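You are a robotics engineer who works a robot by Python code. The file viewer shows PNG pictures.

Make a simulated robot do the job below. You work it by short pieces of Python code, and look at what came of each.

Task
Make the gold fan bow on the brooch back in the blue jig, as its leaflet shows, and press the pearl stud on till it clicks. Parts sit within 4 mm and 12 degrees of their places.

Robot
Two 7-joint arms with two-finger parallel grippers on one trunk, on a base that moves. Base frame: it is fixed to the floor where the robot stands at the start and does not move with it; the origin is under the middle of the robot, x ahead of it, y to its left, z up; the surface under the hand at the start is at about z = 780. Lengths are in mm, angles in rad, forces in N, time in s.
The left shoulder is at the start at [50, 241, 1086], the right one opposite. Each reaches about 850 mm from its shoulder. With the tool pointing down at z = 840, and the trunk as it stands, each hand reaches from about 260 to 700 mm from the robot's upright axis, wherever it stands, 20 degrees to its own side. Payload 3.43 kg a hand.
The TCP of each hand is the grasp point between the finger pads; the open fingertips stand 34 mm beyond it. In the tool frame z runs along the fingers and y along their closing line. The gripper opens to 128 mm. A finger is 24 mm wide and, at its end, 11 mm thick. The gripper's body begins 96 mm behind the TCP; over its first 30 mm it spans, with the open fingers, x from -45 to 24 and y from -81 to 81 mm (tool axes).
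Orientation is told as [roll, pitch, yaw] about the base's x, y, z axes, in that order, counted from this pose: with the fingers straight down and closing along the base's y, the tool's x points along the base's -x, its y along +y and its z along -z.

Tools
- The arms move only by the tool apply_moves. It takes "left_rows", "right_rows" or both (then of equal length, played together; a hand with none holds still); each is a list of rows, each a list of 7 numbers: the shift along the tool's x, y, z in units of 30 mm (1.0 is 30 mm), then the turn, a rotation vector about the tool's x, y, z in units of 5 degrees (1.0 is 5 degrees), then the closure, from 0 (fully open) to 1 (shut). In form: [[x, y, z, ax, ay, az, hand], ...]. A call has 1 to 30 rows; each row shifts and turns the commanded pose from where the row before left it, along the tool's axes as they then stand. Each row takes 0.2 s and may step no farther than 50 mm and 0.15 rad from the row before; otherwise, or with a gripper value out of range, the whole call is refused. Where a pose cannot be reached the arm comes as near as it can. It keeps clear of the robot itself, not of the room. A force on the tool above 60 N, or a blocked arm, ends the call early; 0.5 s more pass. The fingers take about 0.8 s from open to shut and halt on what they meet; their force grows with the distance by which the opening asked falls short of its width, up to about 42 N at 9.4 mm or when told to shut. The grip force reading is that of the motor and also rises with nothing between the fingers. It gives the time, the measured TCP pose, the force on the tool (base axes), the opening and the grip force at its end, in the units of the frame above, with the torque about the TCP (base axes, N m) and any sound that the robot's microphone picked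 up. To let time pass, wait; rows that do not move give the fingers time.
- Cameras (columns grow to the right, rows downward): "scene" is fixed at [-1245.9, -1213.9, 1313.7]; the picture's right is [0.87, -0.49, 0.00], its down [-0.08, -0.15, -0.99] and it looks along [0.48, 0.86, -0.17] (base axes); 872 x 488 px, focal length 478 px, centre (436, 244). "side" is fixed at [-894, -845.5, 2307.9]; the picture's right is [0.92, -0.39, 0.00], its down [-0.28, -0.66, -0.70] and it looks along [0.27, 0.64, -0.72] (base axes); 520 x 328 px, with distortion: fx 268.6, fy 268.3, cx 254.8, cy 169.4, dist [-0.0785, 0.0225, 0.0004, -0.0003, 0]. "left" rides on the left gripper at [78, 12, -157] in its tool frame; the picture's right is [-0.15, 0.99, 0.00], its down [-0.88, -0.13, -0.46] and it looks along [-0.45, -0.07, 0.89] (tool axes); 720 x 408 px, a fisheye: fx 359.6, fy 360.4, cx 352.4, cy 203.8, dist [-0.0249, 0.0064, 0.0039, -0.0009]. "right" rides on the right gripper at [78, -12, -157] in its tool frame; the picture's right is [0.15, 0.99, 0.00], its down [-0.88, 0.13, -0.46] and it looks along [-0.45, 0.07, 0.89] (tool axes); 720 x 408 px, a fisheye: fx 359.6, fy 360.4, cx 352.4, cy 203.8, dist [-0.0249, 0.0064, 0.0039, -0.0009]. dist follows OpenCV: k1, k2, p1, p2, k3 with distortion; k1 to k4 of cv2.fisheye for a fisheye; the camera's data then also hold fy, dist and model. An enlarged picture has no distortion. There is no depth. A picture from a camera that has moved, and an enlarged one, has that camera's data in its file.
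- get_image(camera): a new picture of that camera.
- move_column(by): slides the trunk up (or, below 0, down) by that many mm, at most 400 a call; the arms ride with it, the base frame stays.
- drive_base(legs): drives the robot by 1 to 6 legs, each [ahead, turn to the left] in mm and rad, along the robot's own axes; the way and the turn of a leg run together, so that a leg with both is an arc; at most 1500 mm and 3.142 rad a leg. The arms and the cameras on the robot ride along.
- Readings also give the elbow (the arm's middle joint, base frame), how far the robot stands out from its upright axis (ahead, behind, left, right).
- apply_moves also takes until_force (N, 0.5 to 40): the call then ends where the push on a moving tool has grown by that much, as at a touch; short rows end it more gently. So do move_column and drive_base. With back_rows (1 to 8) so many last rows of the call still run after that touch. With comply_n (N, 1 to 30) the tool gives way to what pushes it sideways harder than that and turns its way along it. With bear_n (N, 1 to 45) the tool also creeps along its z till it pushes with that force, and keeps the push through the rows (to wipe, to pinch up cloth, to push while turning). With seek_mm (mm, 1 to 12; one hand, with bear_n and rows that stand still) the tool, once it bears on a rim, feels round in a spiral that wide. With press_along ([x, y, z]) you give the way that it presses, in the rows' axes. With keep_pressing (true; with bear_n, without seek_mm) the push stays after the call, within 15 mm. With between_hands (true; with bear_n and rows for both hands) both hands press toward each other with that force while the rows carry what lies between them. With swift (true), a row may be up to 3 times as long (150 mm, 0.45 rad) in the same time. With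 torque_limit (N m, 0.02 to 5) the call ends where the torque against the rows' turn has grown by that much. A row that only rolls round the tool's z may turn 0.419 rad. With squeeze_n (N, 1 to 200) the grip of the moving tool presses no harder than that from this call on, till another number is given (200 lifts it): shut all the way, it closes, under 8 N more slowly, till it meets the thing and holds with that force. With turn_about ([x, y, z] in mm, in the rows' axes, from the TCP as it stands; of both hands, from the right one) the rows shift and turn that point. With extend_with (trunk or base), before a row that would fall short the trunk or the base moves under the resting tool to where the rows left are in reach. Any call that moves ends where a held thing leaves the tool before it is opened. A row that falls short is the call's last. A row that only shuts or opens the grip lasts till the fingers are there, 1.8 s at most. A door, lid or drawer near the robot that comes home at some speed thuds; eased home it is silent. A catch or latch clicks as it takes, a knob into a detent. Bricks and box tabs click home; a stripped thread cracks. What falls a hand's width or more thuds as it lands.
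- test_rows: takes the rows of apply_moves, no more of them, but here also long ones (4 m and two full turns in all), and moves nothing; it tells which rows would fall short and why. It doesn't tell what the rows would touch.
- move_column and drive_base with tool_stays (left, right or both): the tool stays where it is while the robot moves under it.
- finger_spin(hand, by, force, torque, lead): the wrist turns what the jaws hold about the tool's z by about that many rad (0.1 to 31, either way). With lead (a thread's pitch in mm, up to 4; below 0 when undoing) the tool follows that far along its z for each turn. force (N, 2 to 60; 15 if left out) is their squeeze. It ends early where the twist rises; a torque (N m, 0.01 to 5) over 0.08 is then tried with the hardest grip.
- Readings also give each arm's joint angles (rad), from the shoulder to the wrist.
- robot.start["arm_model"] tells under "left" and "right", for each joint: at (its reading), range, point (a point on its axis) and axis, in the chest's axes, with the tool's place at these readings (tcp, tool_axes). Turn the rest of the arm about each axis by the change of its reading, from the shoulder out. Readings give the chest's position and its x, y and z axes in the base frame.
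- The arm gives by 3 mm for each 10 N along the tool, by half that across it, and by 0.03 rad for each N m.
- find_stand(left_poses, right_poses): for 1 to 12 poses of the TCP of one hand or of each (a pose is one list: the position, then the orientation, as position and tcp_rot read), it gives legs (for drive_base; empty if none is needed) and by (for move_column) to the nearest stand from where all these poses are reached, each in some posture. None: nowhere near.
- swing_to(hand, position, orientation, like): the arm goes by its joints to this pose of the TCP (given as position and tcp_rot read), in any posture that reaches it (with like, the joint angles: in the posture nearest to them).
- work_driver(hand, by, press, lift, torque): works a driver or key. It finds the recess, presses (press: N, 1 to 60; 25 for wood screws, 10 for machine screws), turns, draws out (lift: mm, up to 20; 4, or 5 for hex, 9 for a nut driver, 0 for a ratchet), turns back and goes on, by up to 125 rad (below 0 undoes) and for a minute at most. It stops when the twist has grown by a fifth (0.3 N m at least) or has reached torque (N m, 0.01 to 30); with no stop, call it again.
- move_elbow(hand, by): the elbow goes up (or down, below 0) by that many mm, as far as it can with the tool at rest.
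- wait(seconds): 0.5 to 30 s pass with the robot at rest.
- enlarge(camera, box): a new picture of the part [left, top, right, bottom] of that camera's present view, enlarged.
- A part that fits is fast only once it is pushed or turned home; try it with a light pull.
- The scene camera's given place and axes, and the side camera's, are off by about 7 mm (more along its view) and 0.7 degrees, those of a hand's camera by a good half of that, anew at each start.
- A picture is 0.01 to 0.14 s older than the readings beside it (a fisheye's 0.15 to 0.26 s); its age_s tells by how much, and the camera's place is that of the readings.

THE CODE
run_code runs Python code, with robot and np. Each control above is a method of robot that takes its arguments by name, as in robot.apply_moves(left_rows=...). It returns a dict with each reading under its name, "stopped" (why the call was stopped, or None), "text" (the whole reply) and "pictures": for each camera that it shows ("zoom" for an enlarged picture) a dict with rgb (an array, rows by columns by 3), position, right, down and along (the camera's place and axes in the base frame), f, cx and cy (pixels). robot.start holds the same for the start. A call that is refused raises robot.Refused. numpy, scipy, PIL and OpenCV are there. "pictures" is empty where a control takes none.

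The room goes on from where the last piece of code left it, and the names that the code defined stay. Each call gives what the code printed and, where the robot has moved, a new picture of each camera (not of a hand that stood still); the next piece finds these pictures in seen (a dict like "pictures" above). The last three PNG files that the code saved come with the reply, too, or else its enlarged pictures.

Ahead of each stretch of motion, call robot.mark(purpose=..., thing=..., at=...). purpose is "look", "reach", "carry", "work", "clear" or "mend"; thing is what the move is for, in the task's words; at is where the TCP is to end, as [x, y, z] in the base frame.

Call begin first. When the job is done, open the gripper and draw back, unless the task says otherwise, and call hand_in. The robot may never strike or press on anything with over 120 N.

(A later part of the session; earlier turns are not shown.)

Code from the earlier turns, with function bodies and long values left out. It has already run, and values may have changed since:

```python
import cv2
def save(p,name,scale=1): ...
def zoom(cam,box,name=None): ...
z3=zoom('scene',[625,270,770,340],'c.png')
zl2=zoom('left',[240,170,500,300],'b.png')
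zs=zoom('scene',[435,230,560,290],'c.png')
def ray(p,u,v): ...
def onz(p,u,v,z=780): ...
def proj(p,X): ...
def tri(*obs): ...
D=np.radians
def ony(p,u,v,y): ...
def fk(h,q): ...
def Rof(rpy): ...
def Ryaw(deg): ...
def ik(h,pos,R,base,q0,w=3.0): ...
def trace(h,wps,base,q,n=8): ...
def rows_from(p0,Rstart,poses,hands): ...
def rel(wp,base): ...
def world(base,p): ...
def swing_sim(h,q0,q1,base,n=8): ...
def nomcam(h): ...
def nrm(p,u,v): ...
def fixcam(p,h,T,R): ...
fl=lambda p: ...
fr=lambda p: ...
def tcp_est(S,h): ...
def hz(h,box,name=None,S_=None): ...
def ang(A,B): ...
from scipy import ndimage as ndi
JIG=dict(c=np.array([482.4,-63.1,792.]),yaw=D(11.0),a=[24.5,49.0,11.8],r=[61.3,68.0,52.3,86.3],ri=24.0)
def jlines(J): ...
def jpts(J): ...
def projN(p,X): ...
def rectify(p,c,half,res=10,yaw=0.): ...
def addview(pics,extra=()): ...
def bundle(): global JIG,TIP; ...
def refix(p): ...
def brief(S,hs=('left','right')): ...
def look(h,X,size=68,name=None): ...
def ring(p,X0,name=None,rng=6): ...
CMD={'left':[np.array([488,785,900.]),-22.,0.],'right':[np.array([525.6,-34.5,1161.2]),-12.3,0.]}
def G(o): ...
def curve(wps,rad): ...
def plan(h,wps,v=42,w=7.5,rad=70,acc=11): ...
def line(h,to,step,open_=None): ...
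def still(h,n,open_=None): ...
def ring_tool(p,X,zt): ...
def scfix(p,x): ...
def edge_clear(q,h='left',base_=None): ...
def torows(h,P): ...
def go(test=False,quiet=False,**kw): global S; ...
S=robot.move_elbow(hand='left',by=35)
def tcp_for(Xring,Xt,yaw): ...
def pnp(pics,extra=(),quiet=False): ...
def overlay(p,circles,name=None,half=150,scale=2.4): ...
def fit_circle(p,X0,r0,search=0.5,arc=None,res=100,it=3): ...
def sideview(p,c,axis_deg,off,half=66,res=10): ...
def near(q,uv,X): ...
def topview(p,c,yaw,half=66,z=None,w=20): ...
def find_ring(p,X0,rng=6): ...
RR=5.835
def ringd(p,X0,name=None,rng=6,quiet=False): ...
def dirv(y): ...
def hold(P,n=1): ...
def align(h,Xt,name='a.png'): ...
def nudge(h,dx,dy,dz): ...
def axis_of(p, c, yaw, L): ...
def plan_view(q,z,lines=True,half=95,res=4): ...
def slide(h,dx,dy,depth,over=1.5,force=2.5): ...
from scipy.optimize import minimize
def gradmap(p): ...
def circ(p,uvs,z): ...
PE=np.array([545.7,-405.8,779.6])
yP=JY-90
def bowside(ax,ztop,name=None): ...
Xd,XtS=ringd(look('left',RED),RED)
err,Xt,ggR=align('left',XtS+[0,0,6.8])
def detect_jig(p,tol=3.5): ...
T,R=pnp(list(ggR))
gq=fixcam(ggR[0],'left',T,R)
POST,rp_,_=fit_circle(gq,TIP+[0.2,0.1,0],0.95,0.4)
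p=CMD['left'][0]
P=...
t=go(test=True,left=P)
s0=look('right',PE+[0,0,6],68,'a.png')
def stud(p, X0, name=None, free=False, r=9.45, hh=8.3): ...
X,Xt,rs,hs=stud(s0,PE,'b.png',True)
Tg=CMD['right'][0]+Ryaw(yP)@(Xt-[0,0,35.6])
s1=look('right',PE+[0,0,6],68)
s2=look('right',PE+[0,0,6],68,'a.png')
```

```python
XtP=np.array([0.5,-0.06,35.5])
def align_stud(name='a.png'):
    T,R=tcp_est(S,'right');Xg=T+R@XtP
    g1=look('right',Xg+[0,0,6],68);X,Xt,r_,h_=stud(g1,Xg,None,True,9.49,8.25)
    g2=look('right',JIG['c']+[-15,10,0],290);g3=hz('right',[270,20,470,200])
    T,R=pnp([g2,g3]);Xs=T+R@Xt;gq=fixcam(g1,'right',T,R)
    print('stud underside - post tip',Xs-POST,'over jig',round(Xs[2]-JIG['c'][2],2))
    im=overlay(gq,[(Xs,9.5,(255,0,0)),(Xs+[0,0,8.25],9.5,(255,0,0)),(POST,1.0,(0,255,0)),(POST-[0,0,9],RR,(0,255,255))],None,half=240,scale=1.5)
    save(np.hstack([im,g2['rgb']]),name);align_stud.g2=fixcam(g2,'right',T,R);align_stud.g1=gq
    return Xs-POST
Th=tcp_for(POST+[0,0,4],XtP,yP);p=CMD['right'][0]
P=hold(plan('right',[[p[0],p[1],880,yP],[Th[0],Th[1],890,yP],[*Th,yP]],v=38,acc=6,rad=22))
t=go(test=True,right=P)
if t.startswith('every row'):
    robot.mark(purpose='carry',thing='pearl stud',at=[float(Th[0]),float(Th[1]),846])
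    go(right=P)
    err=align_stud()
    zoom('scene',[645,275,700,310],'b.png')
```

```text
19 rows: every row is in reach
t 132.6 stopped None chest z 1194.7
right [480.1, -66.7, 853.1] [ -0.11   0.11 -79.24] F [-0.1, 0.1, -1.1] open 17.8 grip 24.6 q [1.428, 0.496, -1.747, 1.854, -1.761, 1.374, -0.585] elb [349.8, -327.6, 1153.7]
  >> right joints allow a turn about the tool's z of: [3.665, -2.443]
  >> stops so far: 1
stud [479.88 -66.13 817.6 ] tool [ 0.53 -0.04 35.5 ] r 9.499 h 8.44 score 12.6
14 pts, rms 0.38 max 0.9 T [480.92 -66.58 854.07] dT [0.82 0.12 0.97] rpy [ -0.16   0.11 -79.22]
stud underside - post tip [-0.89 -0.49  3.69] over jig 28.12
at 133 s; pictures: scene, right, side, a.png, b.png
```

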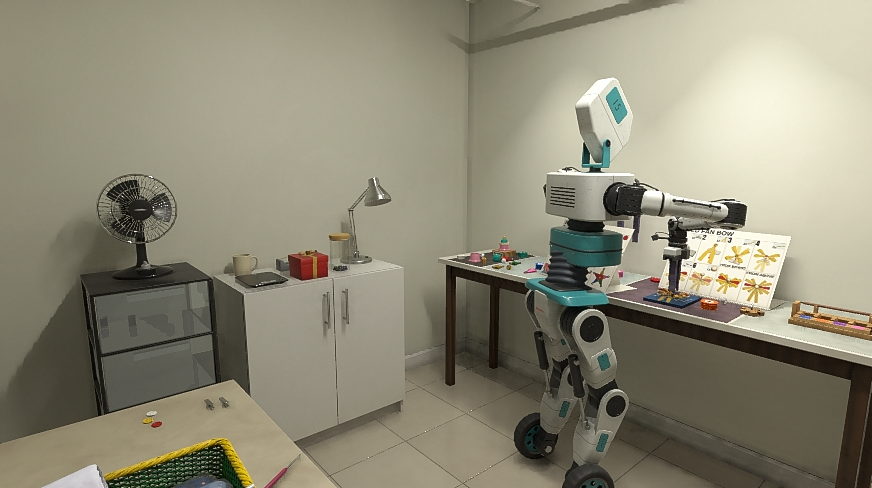

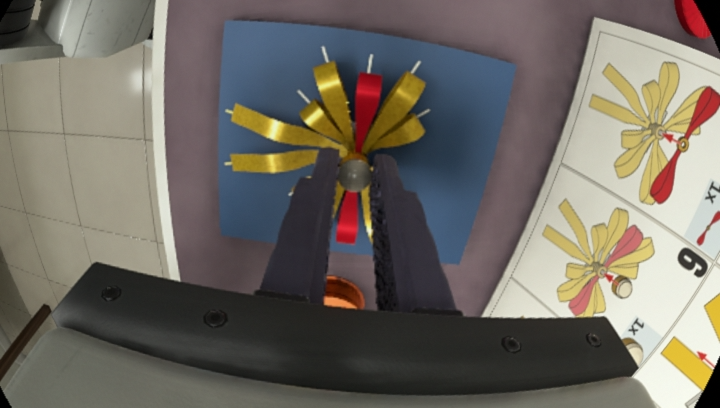

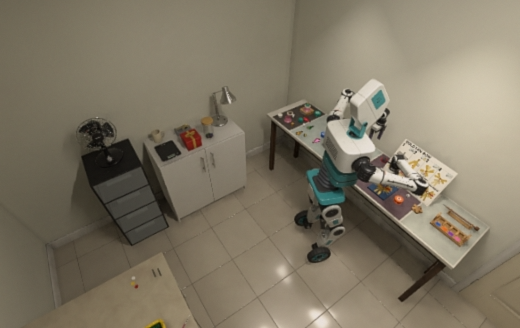

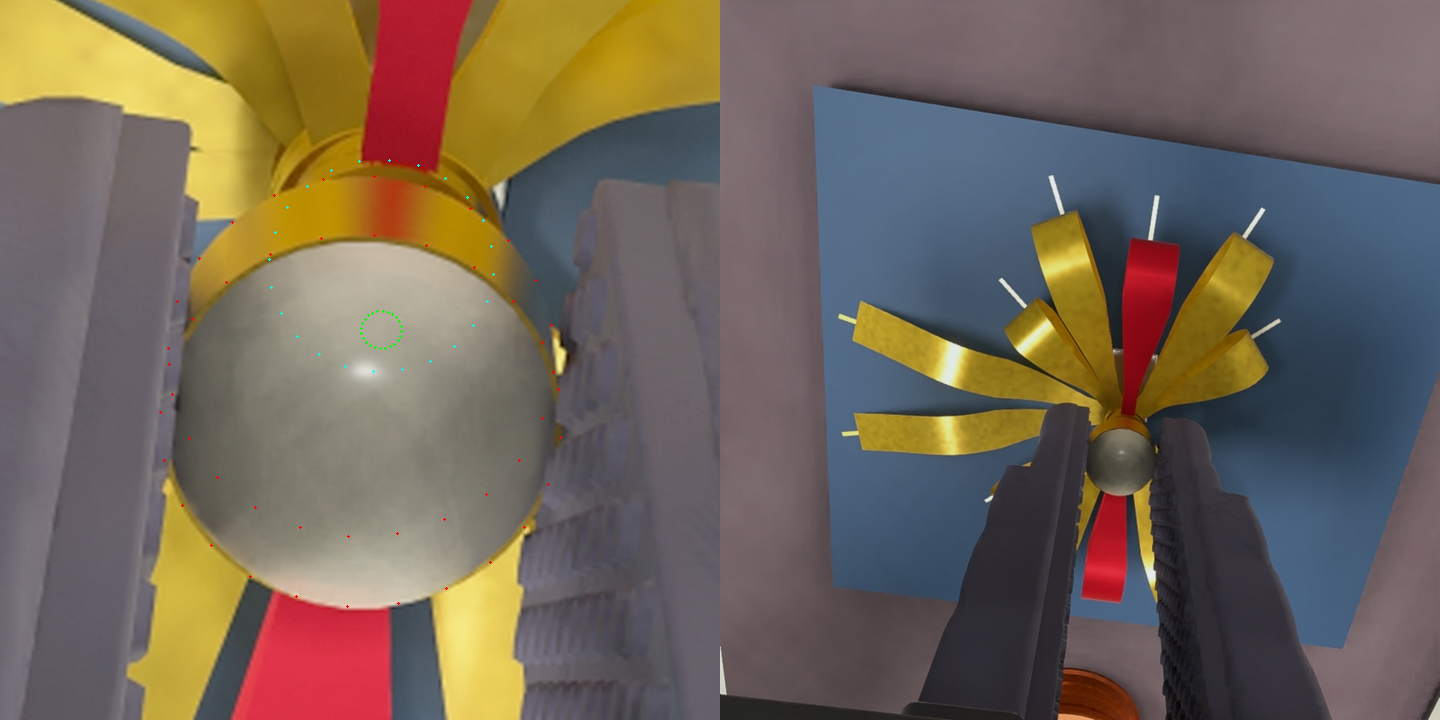

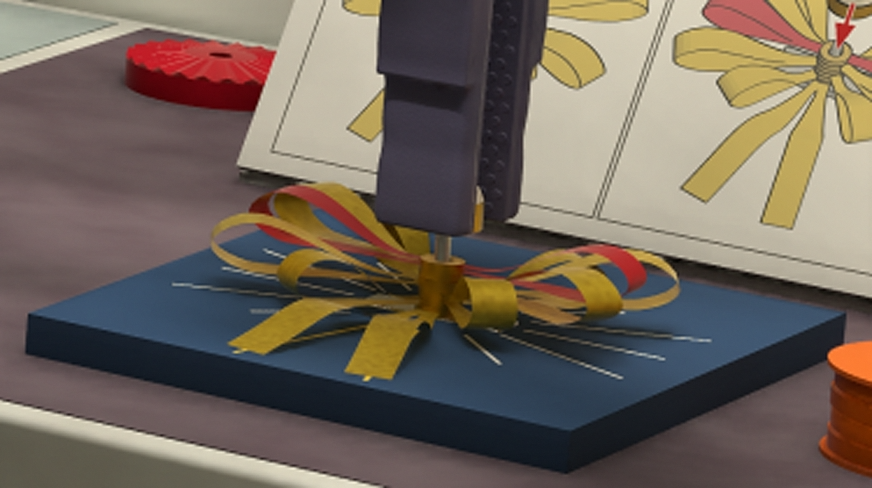

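```python
p,y,g=CMD['right']
P=np.array([[*(p+[0.7*a,0.35*a,-z]),y,g] for a,z in ((0.5,0.9),(0.9,2.1),(1,3.2))])
go(right=hold(P))
err=align_stud()
```

```text
t 133.5 stopped None chest z 1194.8
right [481.3, -65.8, 850.4] [ -0.11   0.11 -79.24] F [0.7, -0.2, 0.3] open 17.8 grip 24.6 q [1.422, 0.492, -1.749, 1.848, -1.765, 1.372, -0.586] elb [348.8, -327.5, 1147.2]
  >> right joints allow a turn about the tool's z of: [3.665, -2.443]
  >> stops so far: 1
stud [481.09 -65.22 814.9 ] tool [ 0.54 -0.03 35.5 ] r 9.502 h 8.46 score 12.1
14 pts, rms 0.35 max 0.9 T [481.35 -65.54 850.88] dT [0.05 0.26 0.48] rpy [ -0.17   0.11 -79.18]
stud underside - post tip [-0.46  0.56  0.51] over jig 24.93
at 134 s; pictures: scene, side, a.png
```

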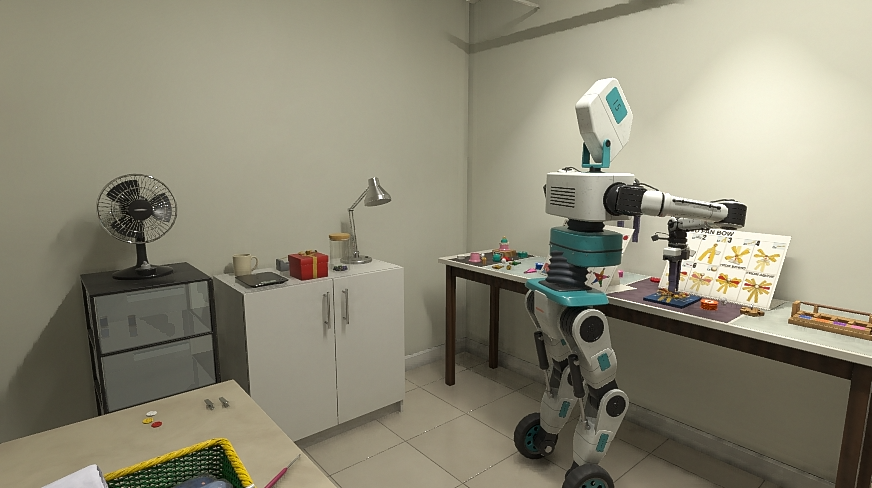

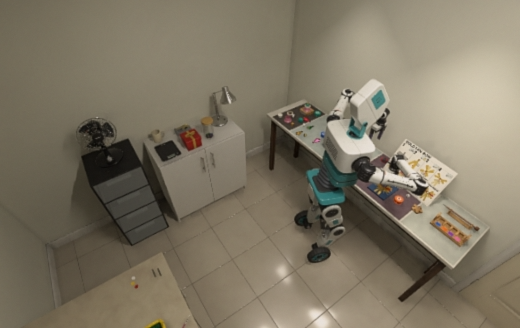

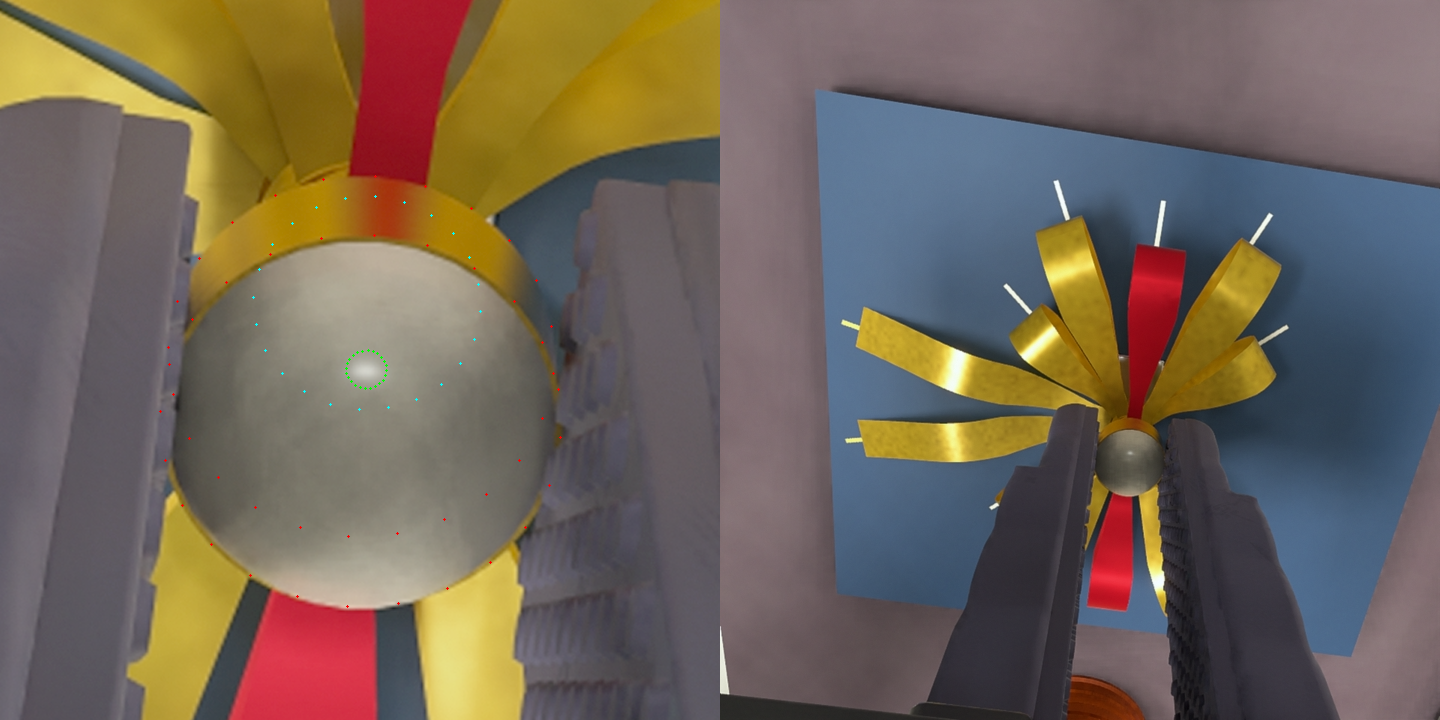

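```python
p,y,g=CMD['right']
robot.mark(purpose='work',thing='pearl stud',at=[float(p[0]),float(p[1]),float(p[2]-9.5)])
P=np.array([[*(p+[0.25,-0.15,-z]),y,g] for z in np.arange(1,11.1,1.0)])
go(right=hold(P),until_force=5);print('went down',p[2]-CMD['right'][0][2],S['right_torque'])
err=align_stud()
zoom('scene',[645,275,700,310],'b.png')
```

```text
t 136.2 stopped stopped in row 11 (right hand): the force on the tool changed by as much as was asked; the commanded pose now lies on the row's line, as far along as the tool got chest z 1194.7
right [482.1, -66.6, 845.0] [ -0.11   0.11 -79.24] F [-0.7, 0.7, 1.1] open 17.8 grip 24.6 q [1.41, 0.489, -1.756, 1.838, -1.778, 1.361, -0.59] elb [349.2, -328.3, 1147.6]
  >> right joints allow a turn about the tool's z of: [3.665, -2.443]
  >> heard: snap
  >> stops so far: 1
  >> stopped in row 11 (right hand): the force on the tool changed by as much as was asked; the commanded pose now lies on the row's line, as far along as the tool got
went down 6.179487179487182 [-0.04, 0.01, -0.01]
stud [481.89 -66.04 809.5 ] tool [ 0.52 -0.03 35.5 ] r 9.507 h 8.44 score 11.8
14 pts, rms 0.40 max 1.0 T [481.82 -66.11 843.08] dT [-0.28  0.49 -1.92] rpy [ -0.17   0.1  -79.18]
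stud underside - post tip [ 0.01 -0.03 -7.29] over jig 17.13
at 136 s; pictures: scene, right, side, a.png, b.png
```

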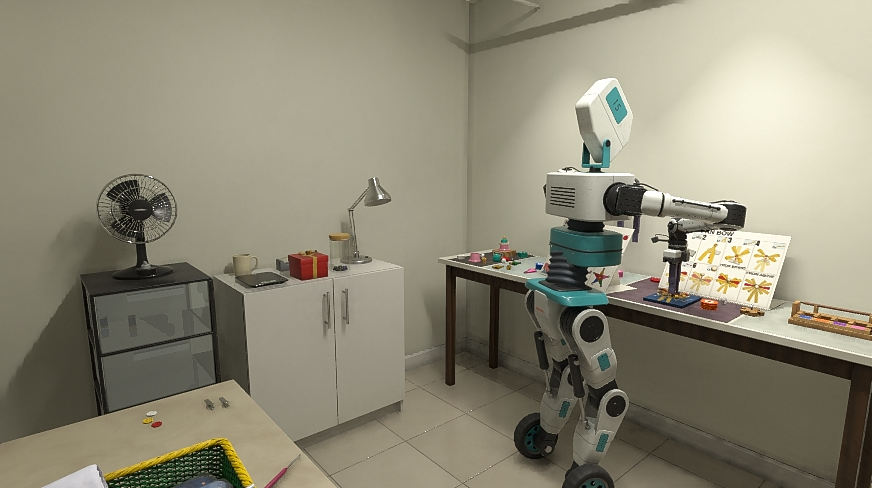

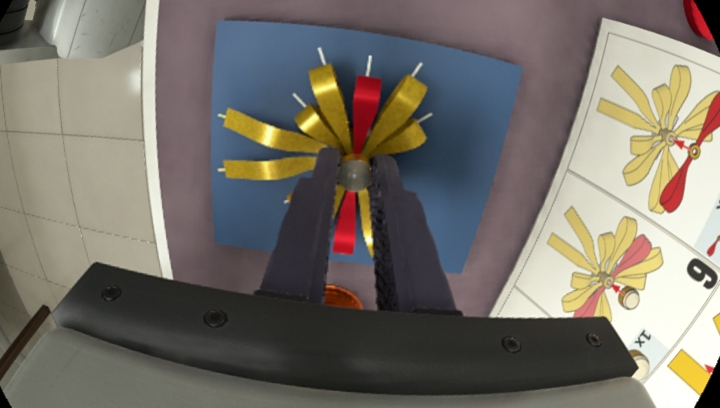

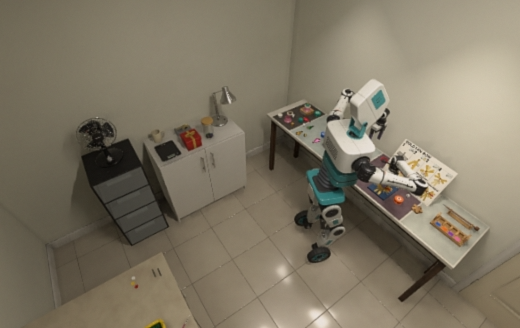

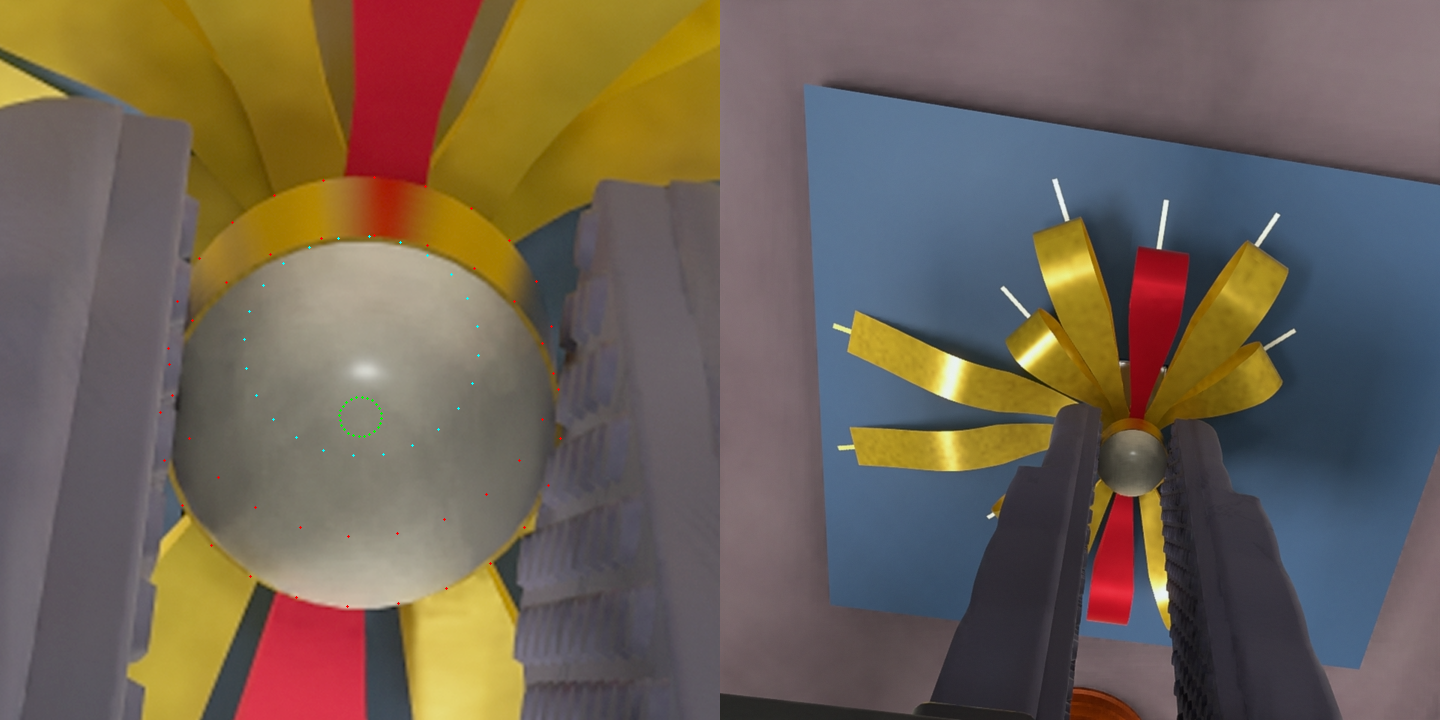

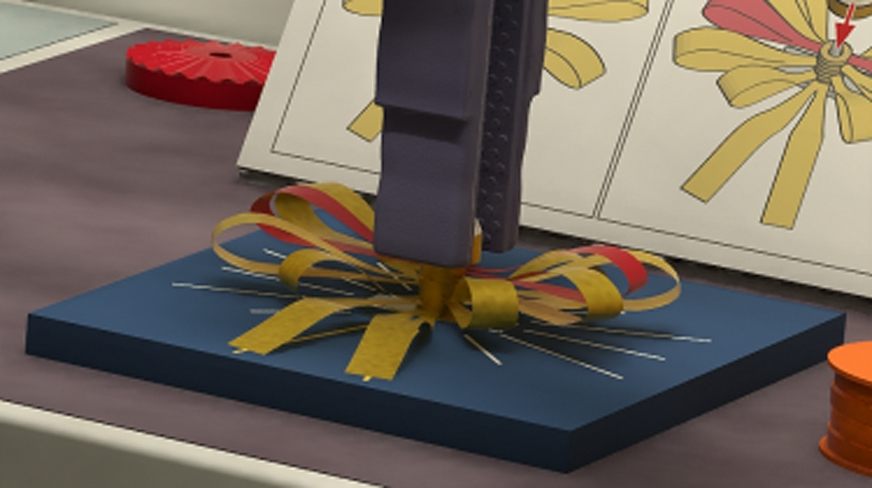

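```python
sA=zoom('scene',[645,275,700,310]);gA=align_stud.g2
p,y,g=CMD['right']
P=np.array([[*(p+[0,0,-z]),y,g] for z in (1,2,3,3.8)])
go(right=hold(P,2));print(S['right_torque'])
err=align_stud()
sB=zoom('scene',[645,275,700,310],'b.png')
```

```text
t 137.4 stopped None chest z 1196.5
right [482.3, -66.4, 844.8] [ -0.11   0.   -79.24] F [-0.7, -0.3, 10.4] open 17.8 grip 24.6 q [1.408, 0.487, -1.756, 1.834, -1.778, 1.361, -0.59] elb [349.4, -328.4, 1147.8]
  >> right joints allow a turn about the tool's z of: [3.665, -2.443]
  >> stops so far: 1
[-0.07, 0.05, 0.04]
stud [482.1  -65.91 809.3 ] tool [ 0.52 -0.04 35.5 ] r 9.517 h 8.38 score 11.9
14 pts, rms 0.38 max 1.0 T [482.01 -65.95 842.86] dT [-0.29  0.45 -1.94] rpy [ -0.14   0.02 -79.23]
stud underside - post tip [ 0.22  0.07 -7.52] over jig 16.91
at 137 s; pictures: scene, side, a.png, b.png
```

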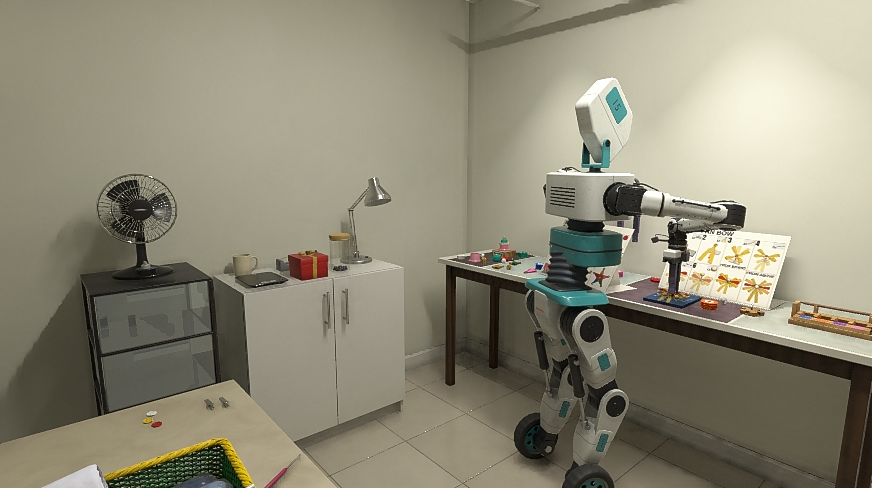

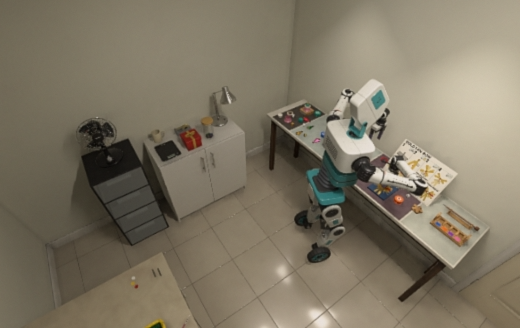

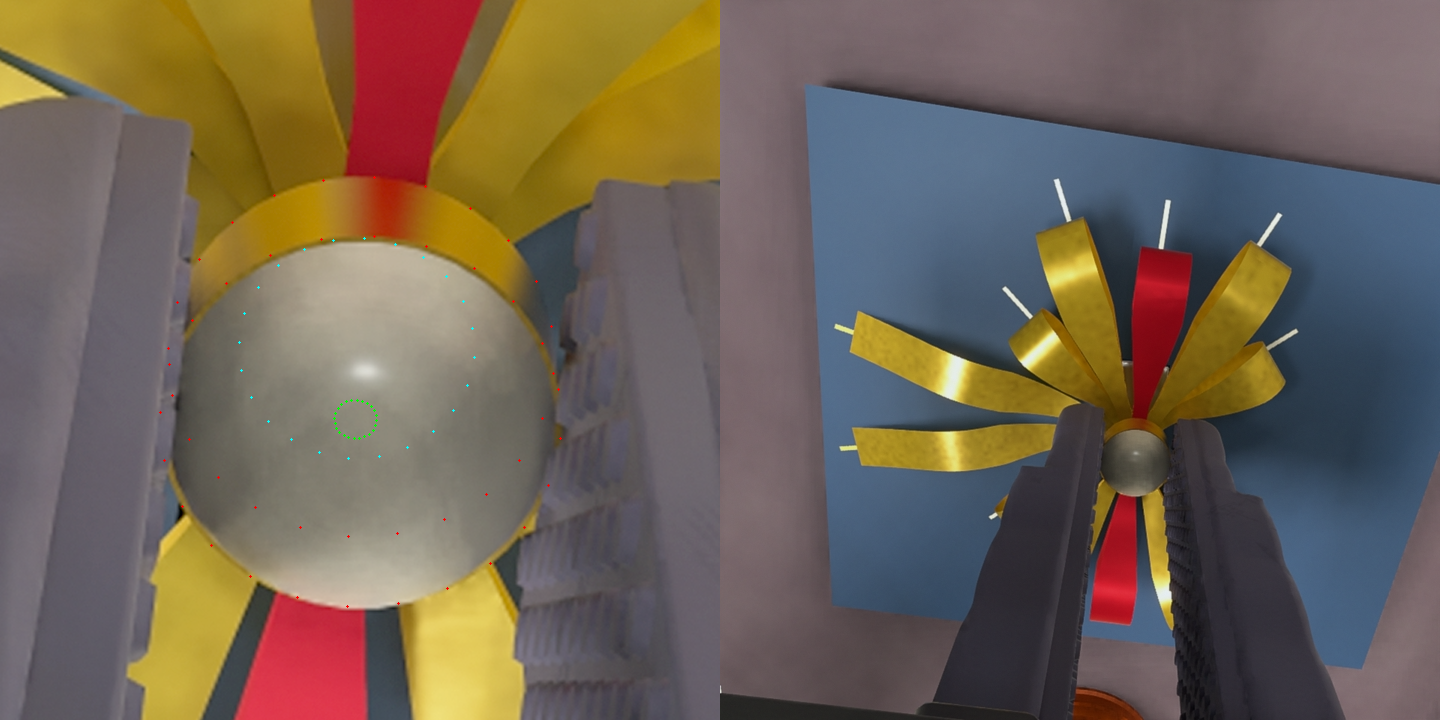

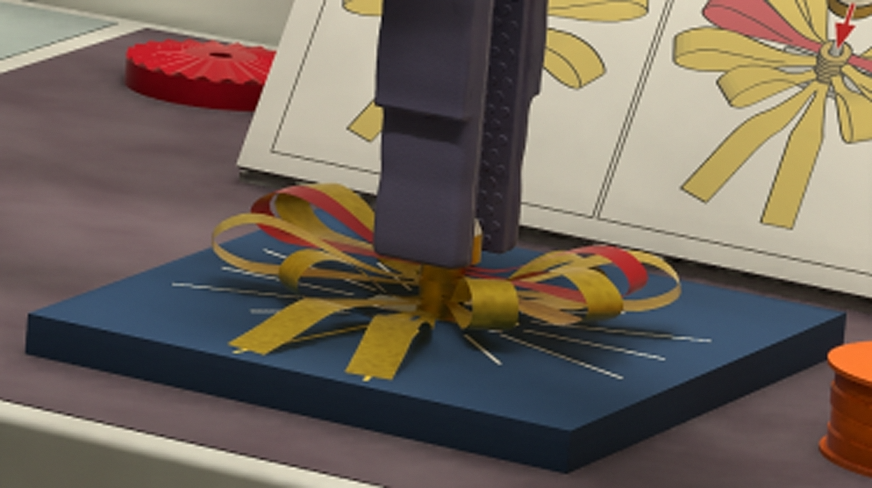

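```python
p,y,g=CMD['right'];u0=hz('right',[290,60,430,200])
P=np.array([[*(p+[0,0,z]),y,g] for z in (1.6,3.2,4.5,5.5)])
go(right=hold(P,2));print(S['right_torque'])
err=align_stud()
u1=hz('right',[290,60,430,200]);sC=zoom('scene',[645,275,700,310])
save(np.vstack([sB['rgb'][160:400,180:720],sC['rgb'][160:400,180:720]]),'b.png',2)
df=np.clip(128+2*(u1['rgb'].astype(int)-u0['rgb']),0,255).astype(np.uint8);save(np.hstack([u1['rgb'],df]),'c.png')
def shift(a,b,box):
    x0,y0,x1,y1=box;A=cv2.cvtColor(a,cv2.COLOR_RGB2GRAY).astype(np.float32);B=cv2.cvtColor(b,cv2.COLOR_RGB2GRAY).astype(np.float32)
    m=cv2.matchTemplate(B[y0-12:y1+12,x0-12:x1+12],A[y0:y1,x0:x1],cv2.TM_CCOEFF_NORMED);r,c=np.unravel_index(m.argmax(),m.shape);return c-12,r-12,round(float(m.max()),2)
for n,bx in dict(finger=(360,80,480,130),left_loop=(205,205,250,260),right_loop=(600,240,690,310),short=(465,280,525,335),tail=(350,330,420,375),jig=(540,410,600,475)).items(): print(n,shift(sB['rgb'],sC['rgb'],bx))
```

```text
t 138.7 stopped None chest z 1195.7
right [482.9, -66.4, 845.2] [ -0.11   0.11 -79.24] F [-0.2, 0.5, -0.6] open 17.8 grip 24.1 q [1.412, 0.489, -1.754, 1.84, -1.777, 1.363, -0.588] elb [346.3, -331.5, 1148.1]
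  >> right joints allow a turn about the tool's z of: [3.665, -2.443]
  >> stops so far: 1
[-0.03, 0.03, 0.0]
stud [482.69 -65.84 809.7 ] tool [ 0.52 -0.03 35.5 ] r 9.509 h 8.42 score 11.9
14 pts, rms 0.37 max 0.8 T [481.76 -66.03 844.03] dT [-1.14  0.37 -1.17] rpy [ -0.17   0.13 -79.2 ]
stud underside - post tip [-0.05  0.06 -6.35] over jig 18.08
finger (np.int64(0), np.int64(-4), 0.98)
left_loop (np.int64(0), np.int64(-4), 0.92)
right_loop (np.int64(0), np.int64(-3), 0.82)
short (np.int64(0), np.int64(-4), 0.98)
tail (np.int64(-1), np.int64(-2), 0.98)
jig (np.int64(0), np.int64(0), 1.0)
at 139 s; pictures: scene, side, a.png, b.png, c.png
```

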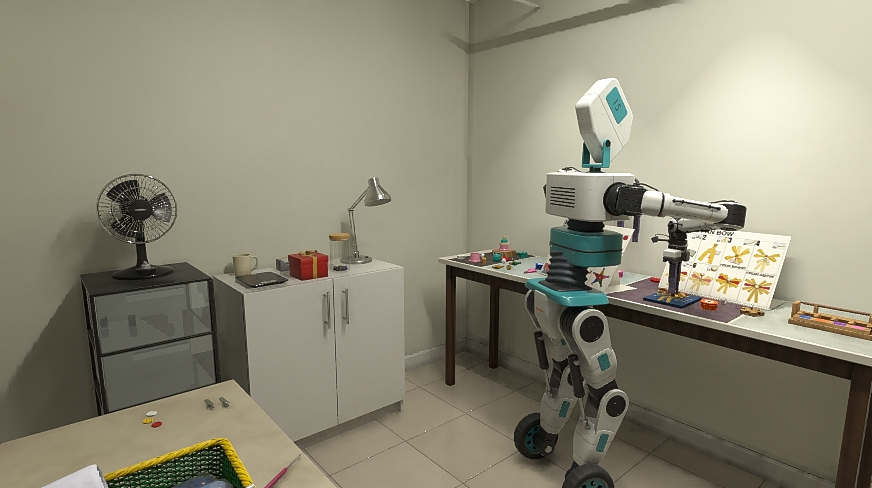

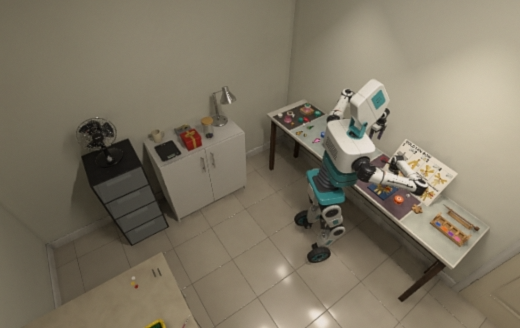

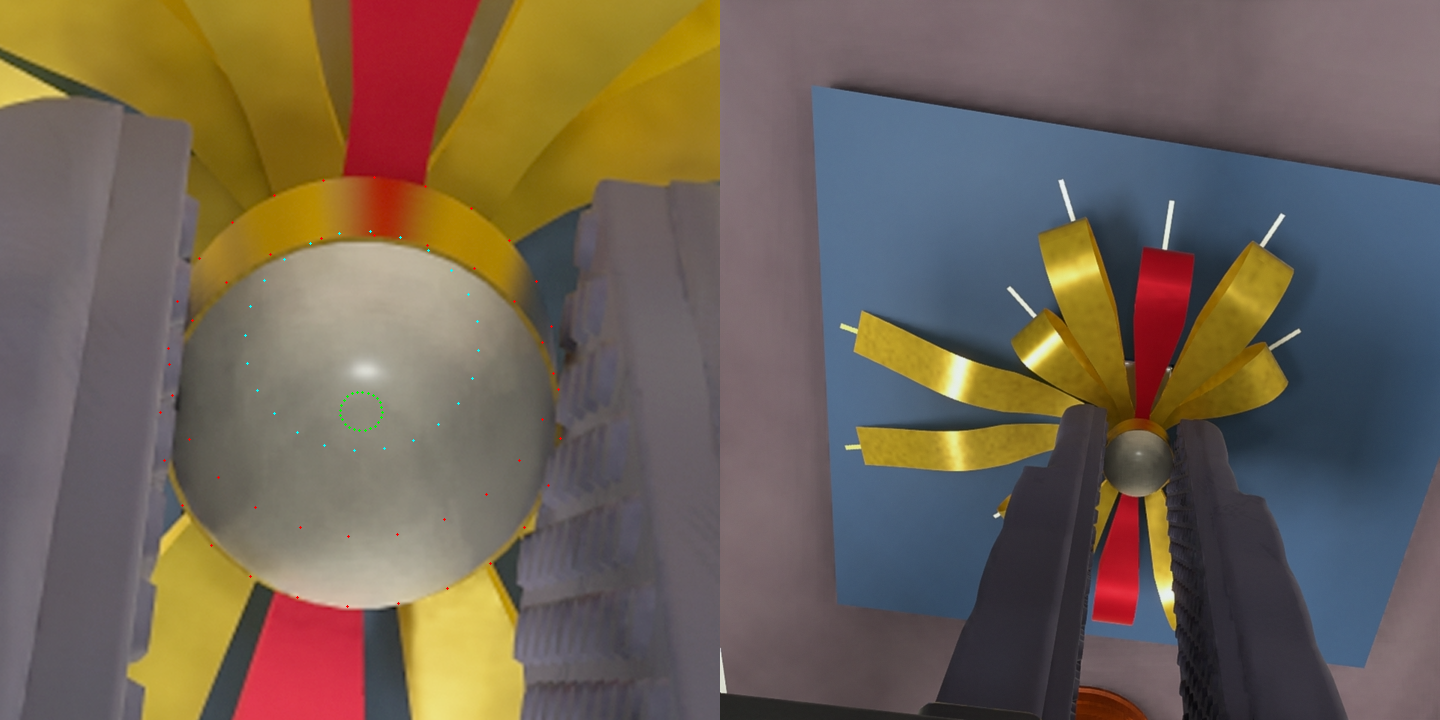

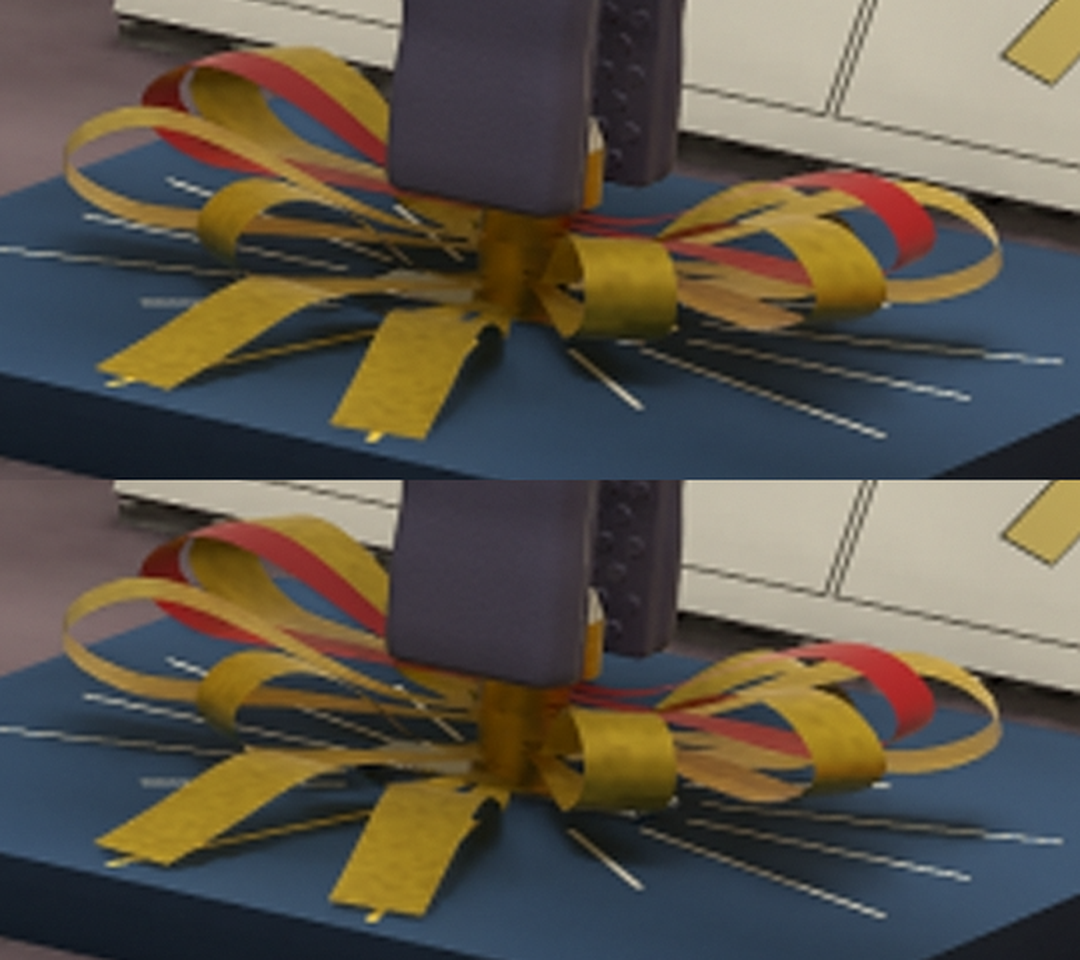

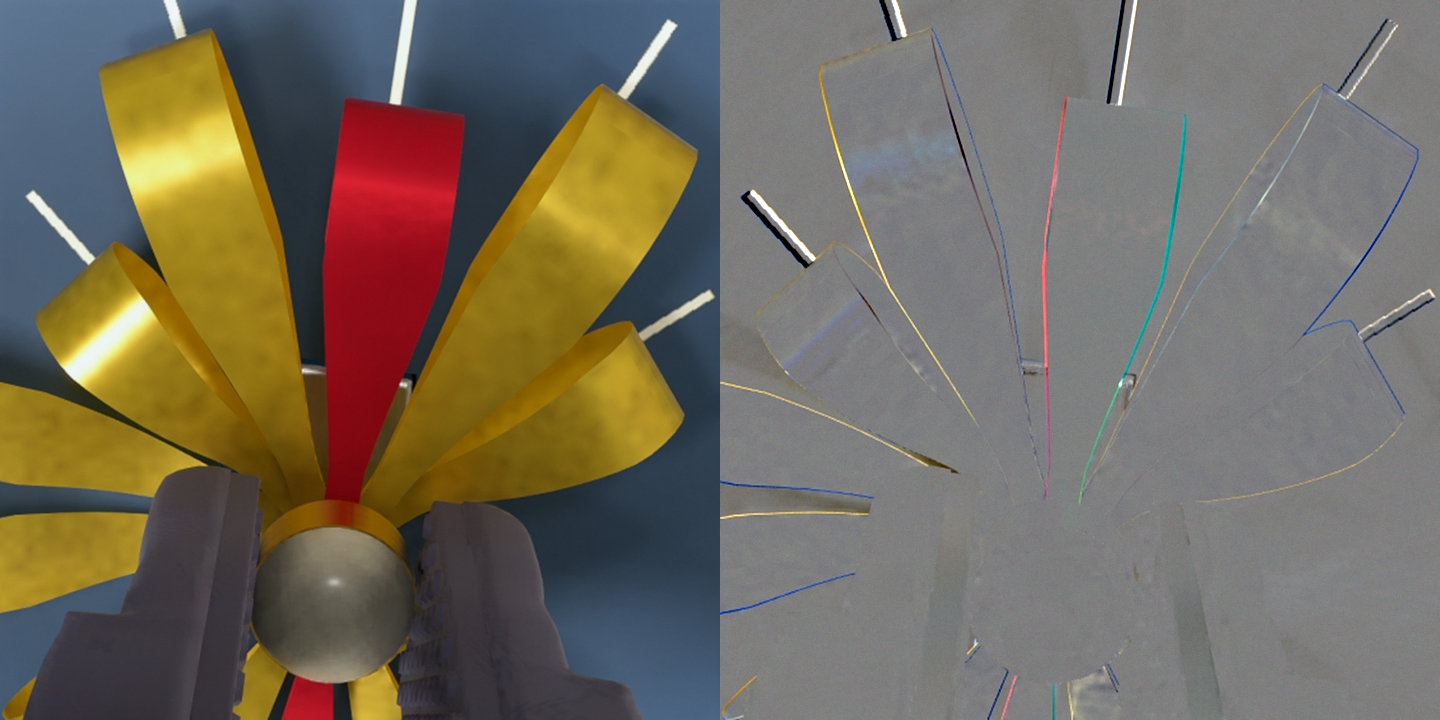

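```python
p,y,g=CMD['right']
go(right=np.array([[*(p+[0,0,-z]),y,g] for z in (1.0,1.9)]))
p=CMD['right'][0]
robot.mark(purpose='clear',thing='pearl stud',at=[487,-140,1010])
go(right=still('right',1,24))
if S['right_opening']>21:
    P=plan('right',[[p[0],p[1],866,yP,24],[p[0],p[1],895,yP,30],[487,-140,1010,yP,128]],v=36,acc=5,rad=25)
    go(right=hold(P,2))
    w=look('right',JIG['c']+[-10,0,0],190);T,R=pnp([w]);wq=fixcam(w,'right',T,R)
    save(plan_view(wq,JIG['c'][2]+16,res=5),'a.png')
    zoom('scene',[645,275,700,310],'b.png')
    zoom('scene',[664,286,682,302],'c.png')
```

```text
t 139.4 stopped None chest z 1195.7
right [482.4, -66.4, 843.1] [ -0.11   0.11 -79.24] F [0.3, -0.2, 0.0] open 17.8 grip 24.9 q [1.408, 0.489, -1.754, 1.838, -1.778, 1.361, -0.59] elb [346.3, -331.5, 1148.1]
  >> right joints allow a turn about the tool's z of: [3.665, -2.443]
  >> stops so far: 1
t 140.4 stopped None chest z 1195.7
right [482.4, -66.4, 843.1] [ -0.11   0.11 -79.24] F [-0.5, 0.8, 0.6] open 26.0 grip 0.1 q [1.41, 0.489, -1.756, 1.838, -1.778, 1.361, -0.59] elb [349.1, -328.9, 1146.2]
  >> right joints allow a turn about the tool's z of: [3.665, -2.443]
  >> stops so far: 1
t 143.3 stopped None chest z 1195.7
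right [486.8, -141.9, 1008.7] [  0.     0.11 -79.07] F [-0.4, -0.3, -1.1] open 126.4 grip 0.0 q [1.676, 0.717, -1.539, 1.915, -1.463, 1.635, -0.773] elb [305.5, -378.6, 1222.8]
  >> right joints allow a turn about the tool's z of: [3.84, -2.094]
  >> stops so far: 1
9 pts, rms 0.32 max 0.6 T [ 486.37 -140.79 1007.85] dT [-0.43  1.11 -0.85] rpy [ -0.02   0.15 -79.06]
at 143 s; pictures: scene, right, side, a.png, b.png, c.png
```

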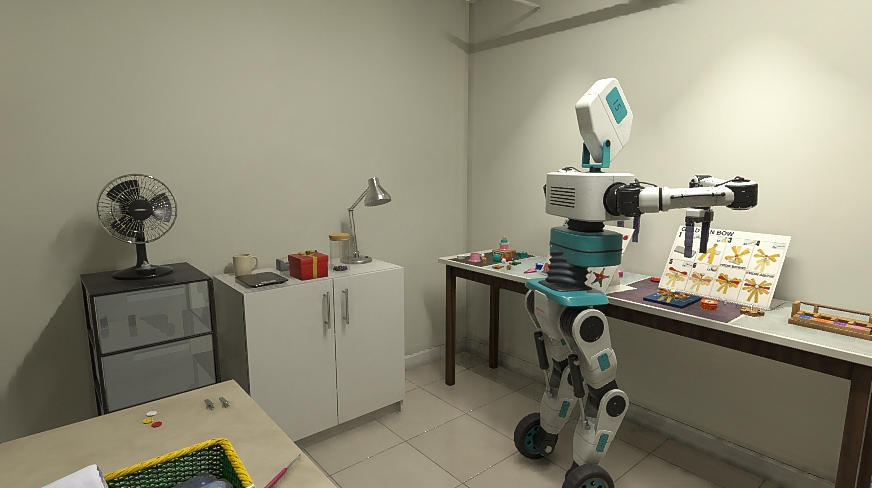

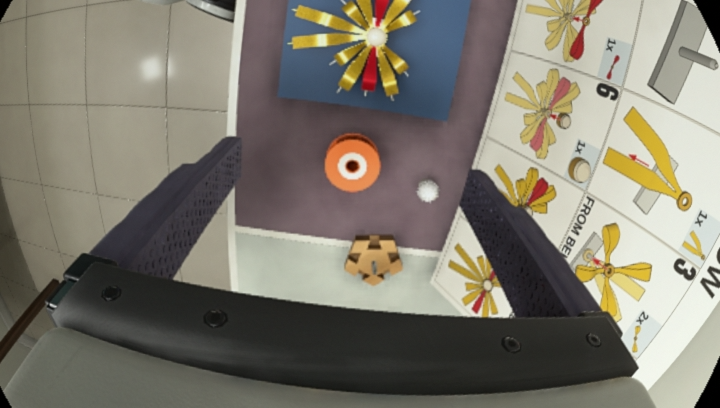

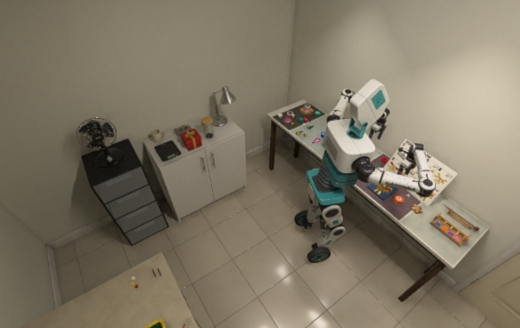

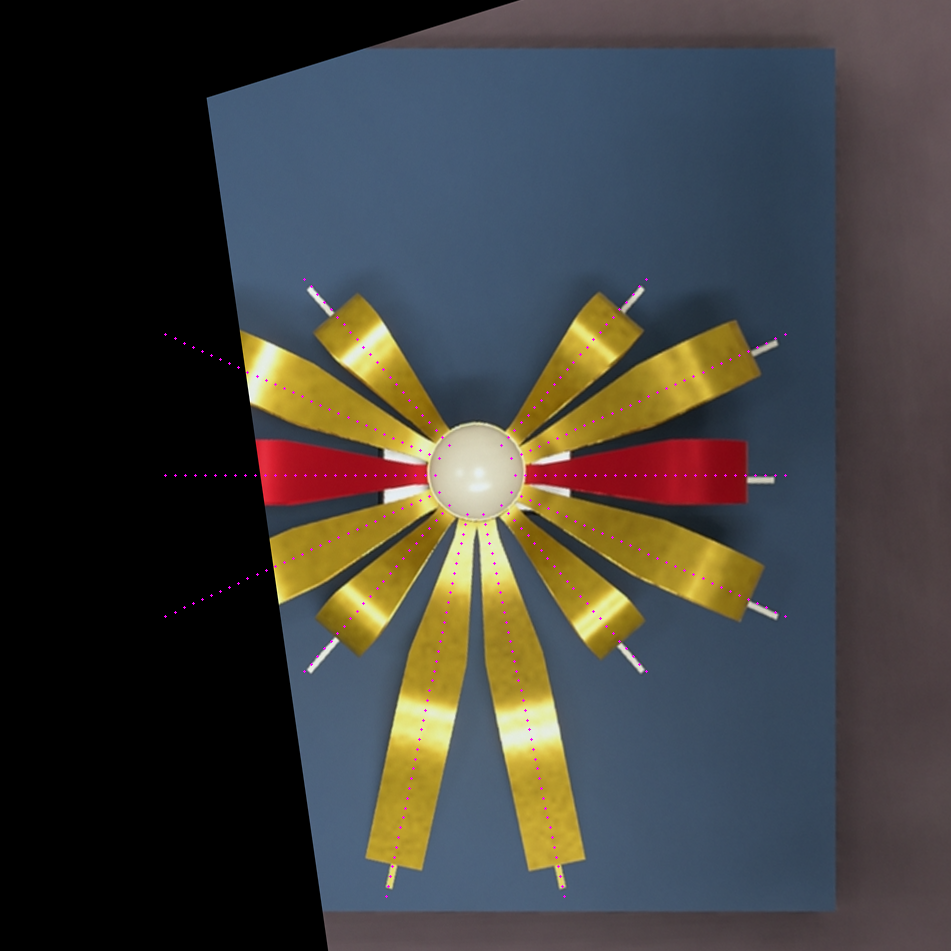

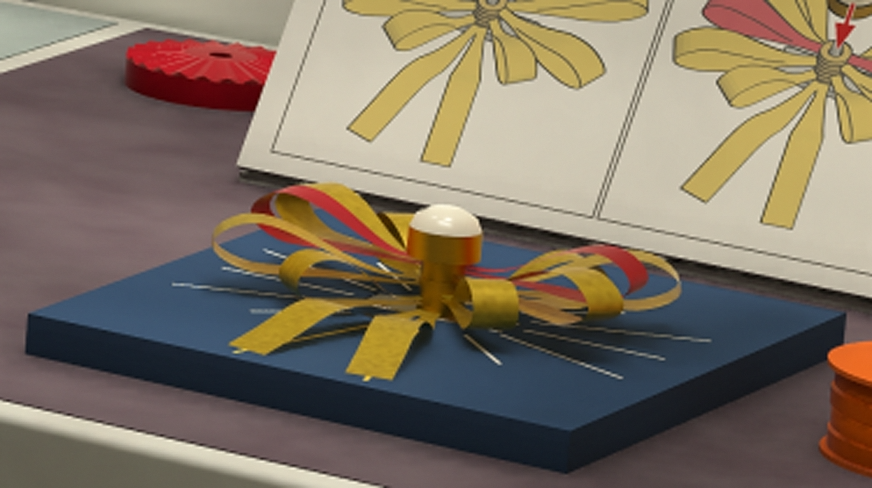

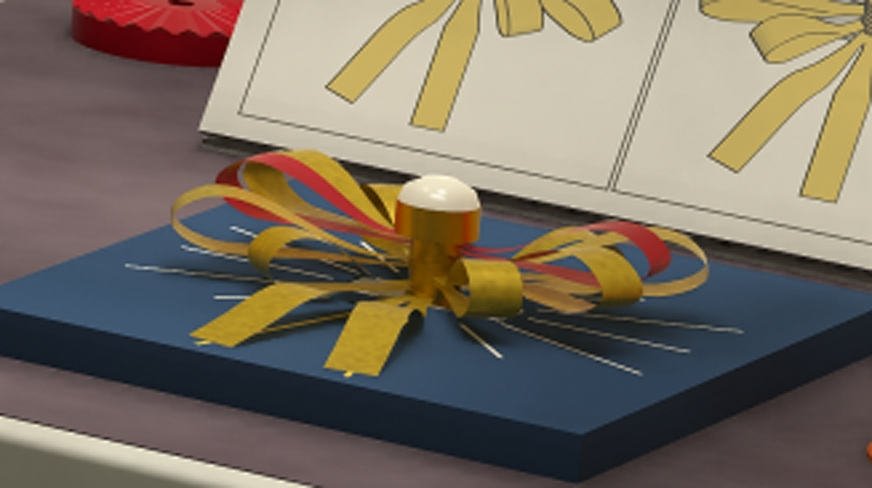

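```python
sD=zoom('scene',[645,275,700,310])
for n,bx in dict(left_loop=(205,205,250,260),right_loop=(600,240,690,310),short=(465,280,525,335),tail=(350,330,420,375),jig=(540,410,600,475)).items(): print(n,shift(sB['rgb'],sD['rgb'],bx))
zs2=zoom('scene',[435,230,560,290]);z32=zoom('scene',[625,270,770,340])
save(np.vstack([zs['rgb'][60:420],zs2['rgb'][60:420]]),'a.png');save(np.vstack([z3['rgb'][30:420],z32['rgb'][30:420]]),'b.png')
pl=fixcam(robot.get_image(camera='left')['pictures']['left'],'left',*tcp_est(S,'left'))
print('pink spool',onz(pl,400,34,803),'at start',onz(fl(zl2),353,292,803))
```

```text
left_loop (np.int64(0), np.int64(0), 0.98)
right_loop (np.int64(1), np.int64(0), 0.96)
short (np.int64(0), np.int64(0), 0.97)
tail (np.int64(0), np.int64(0), 0.98)
jig (np.int64(0), np.int64(0), 1.0)
pink spool [628.87 332.51 803.  ] at start [628.25 329.59 803.  ]
at 143 s; pictures: a.png, b.png
```

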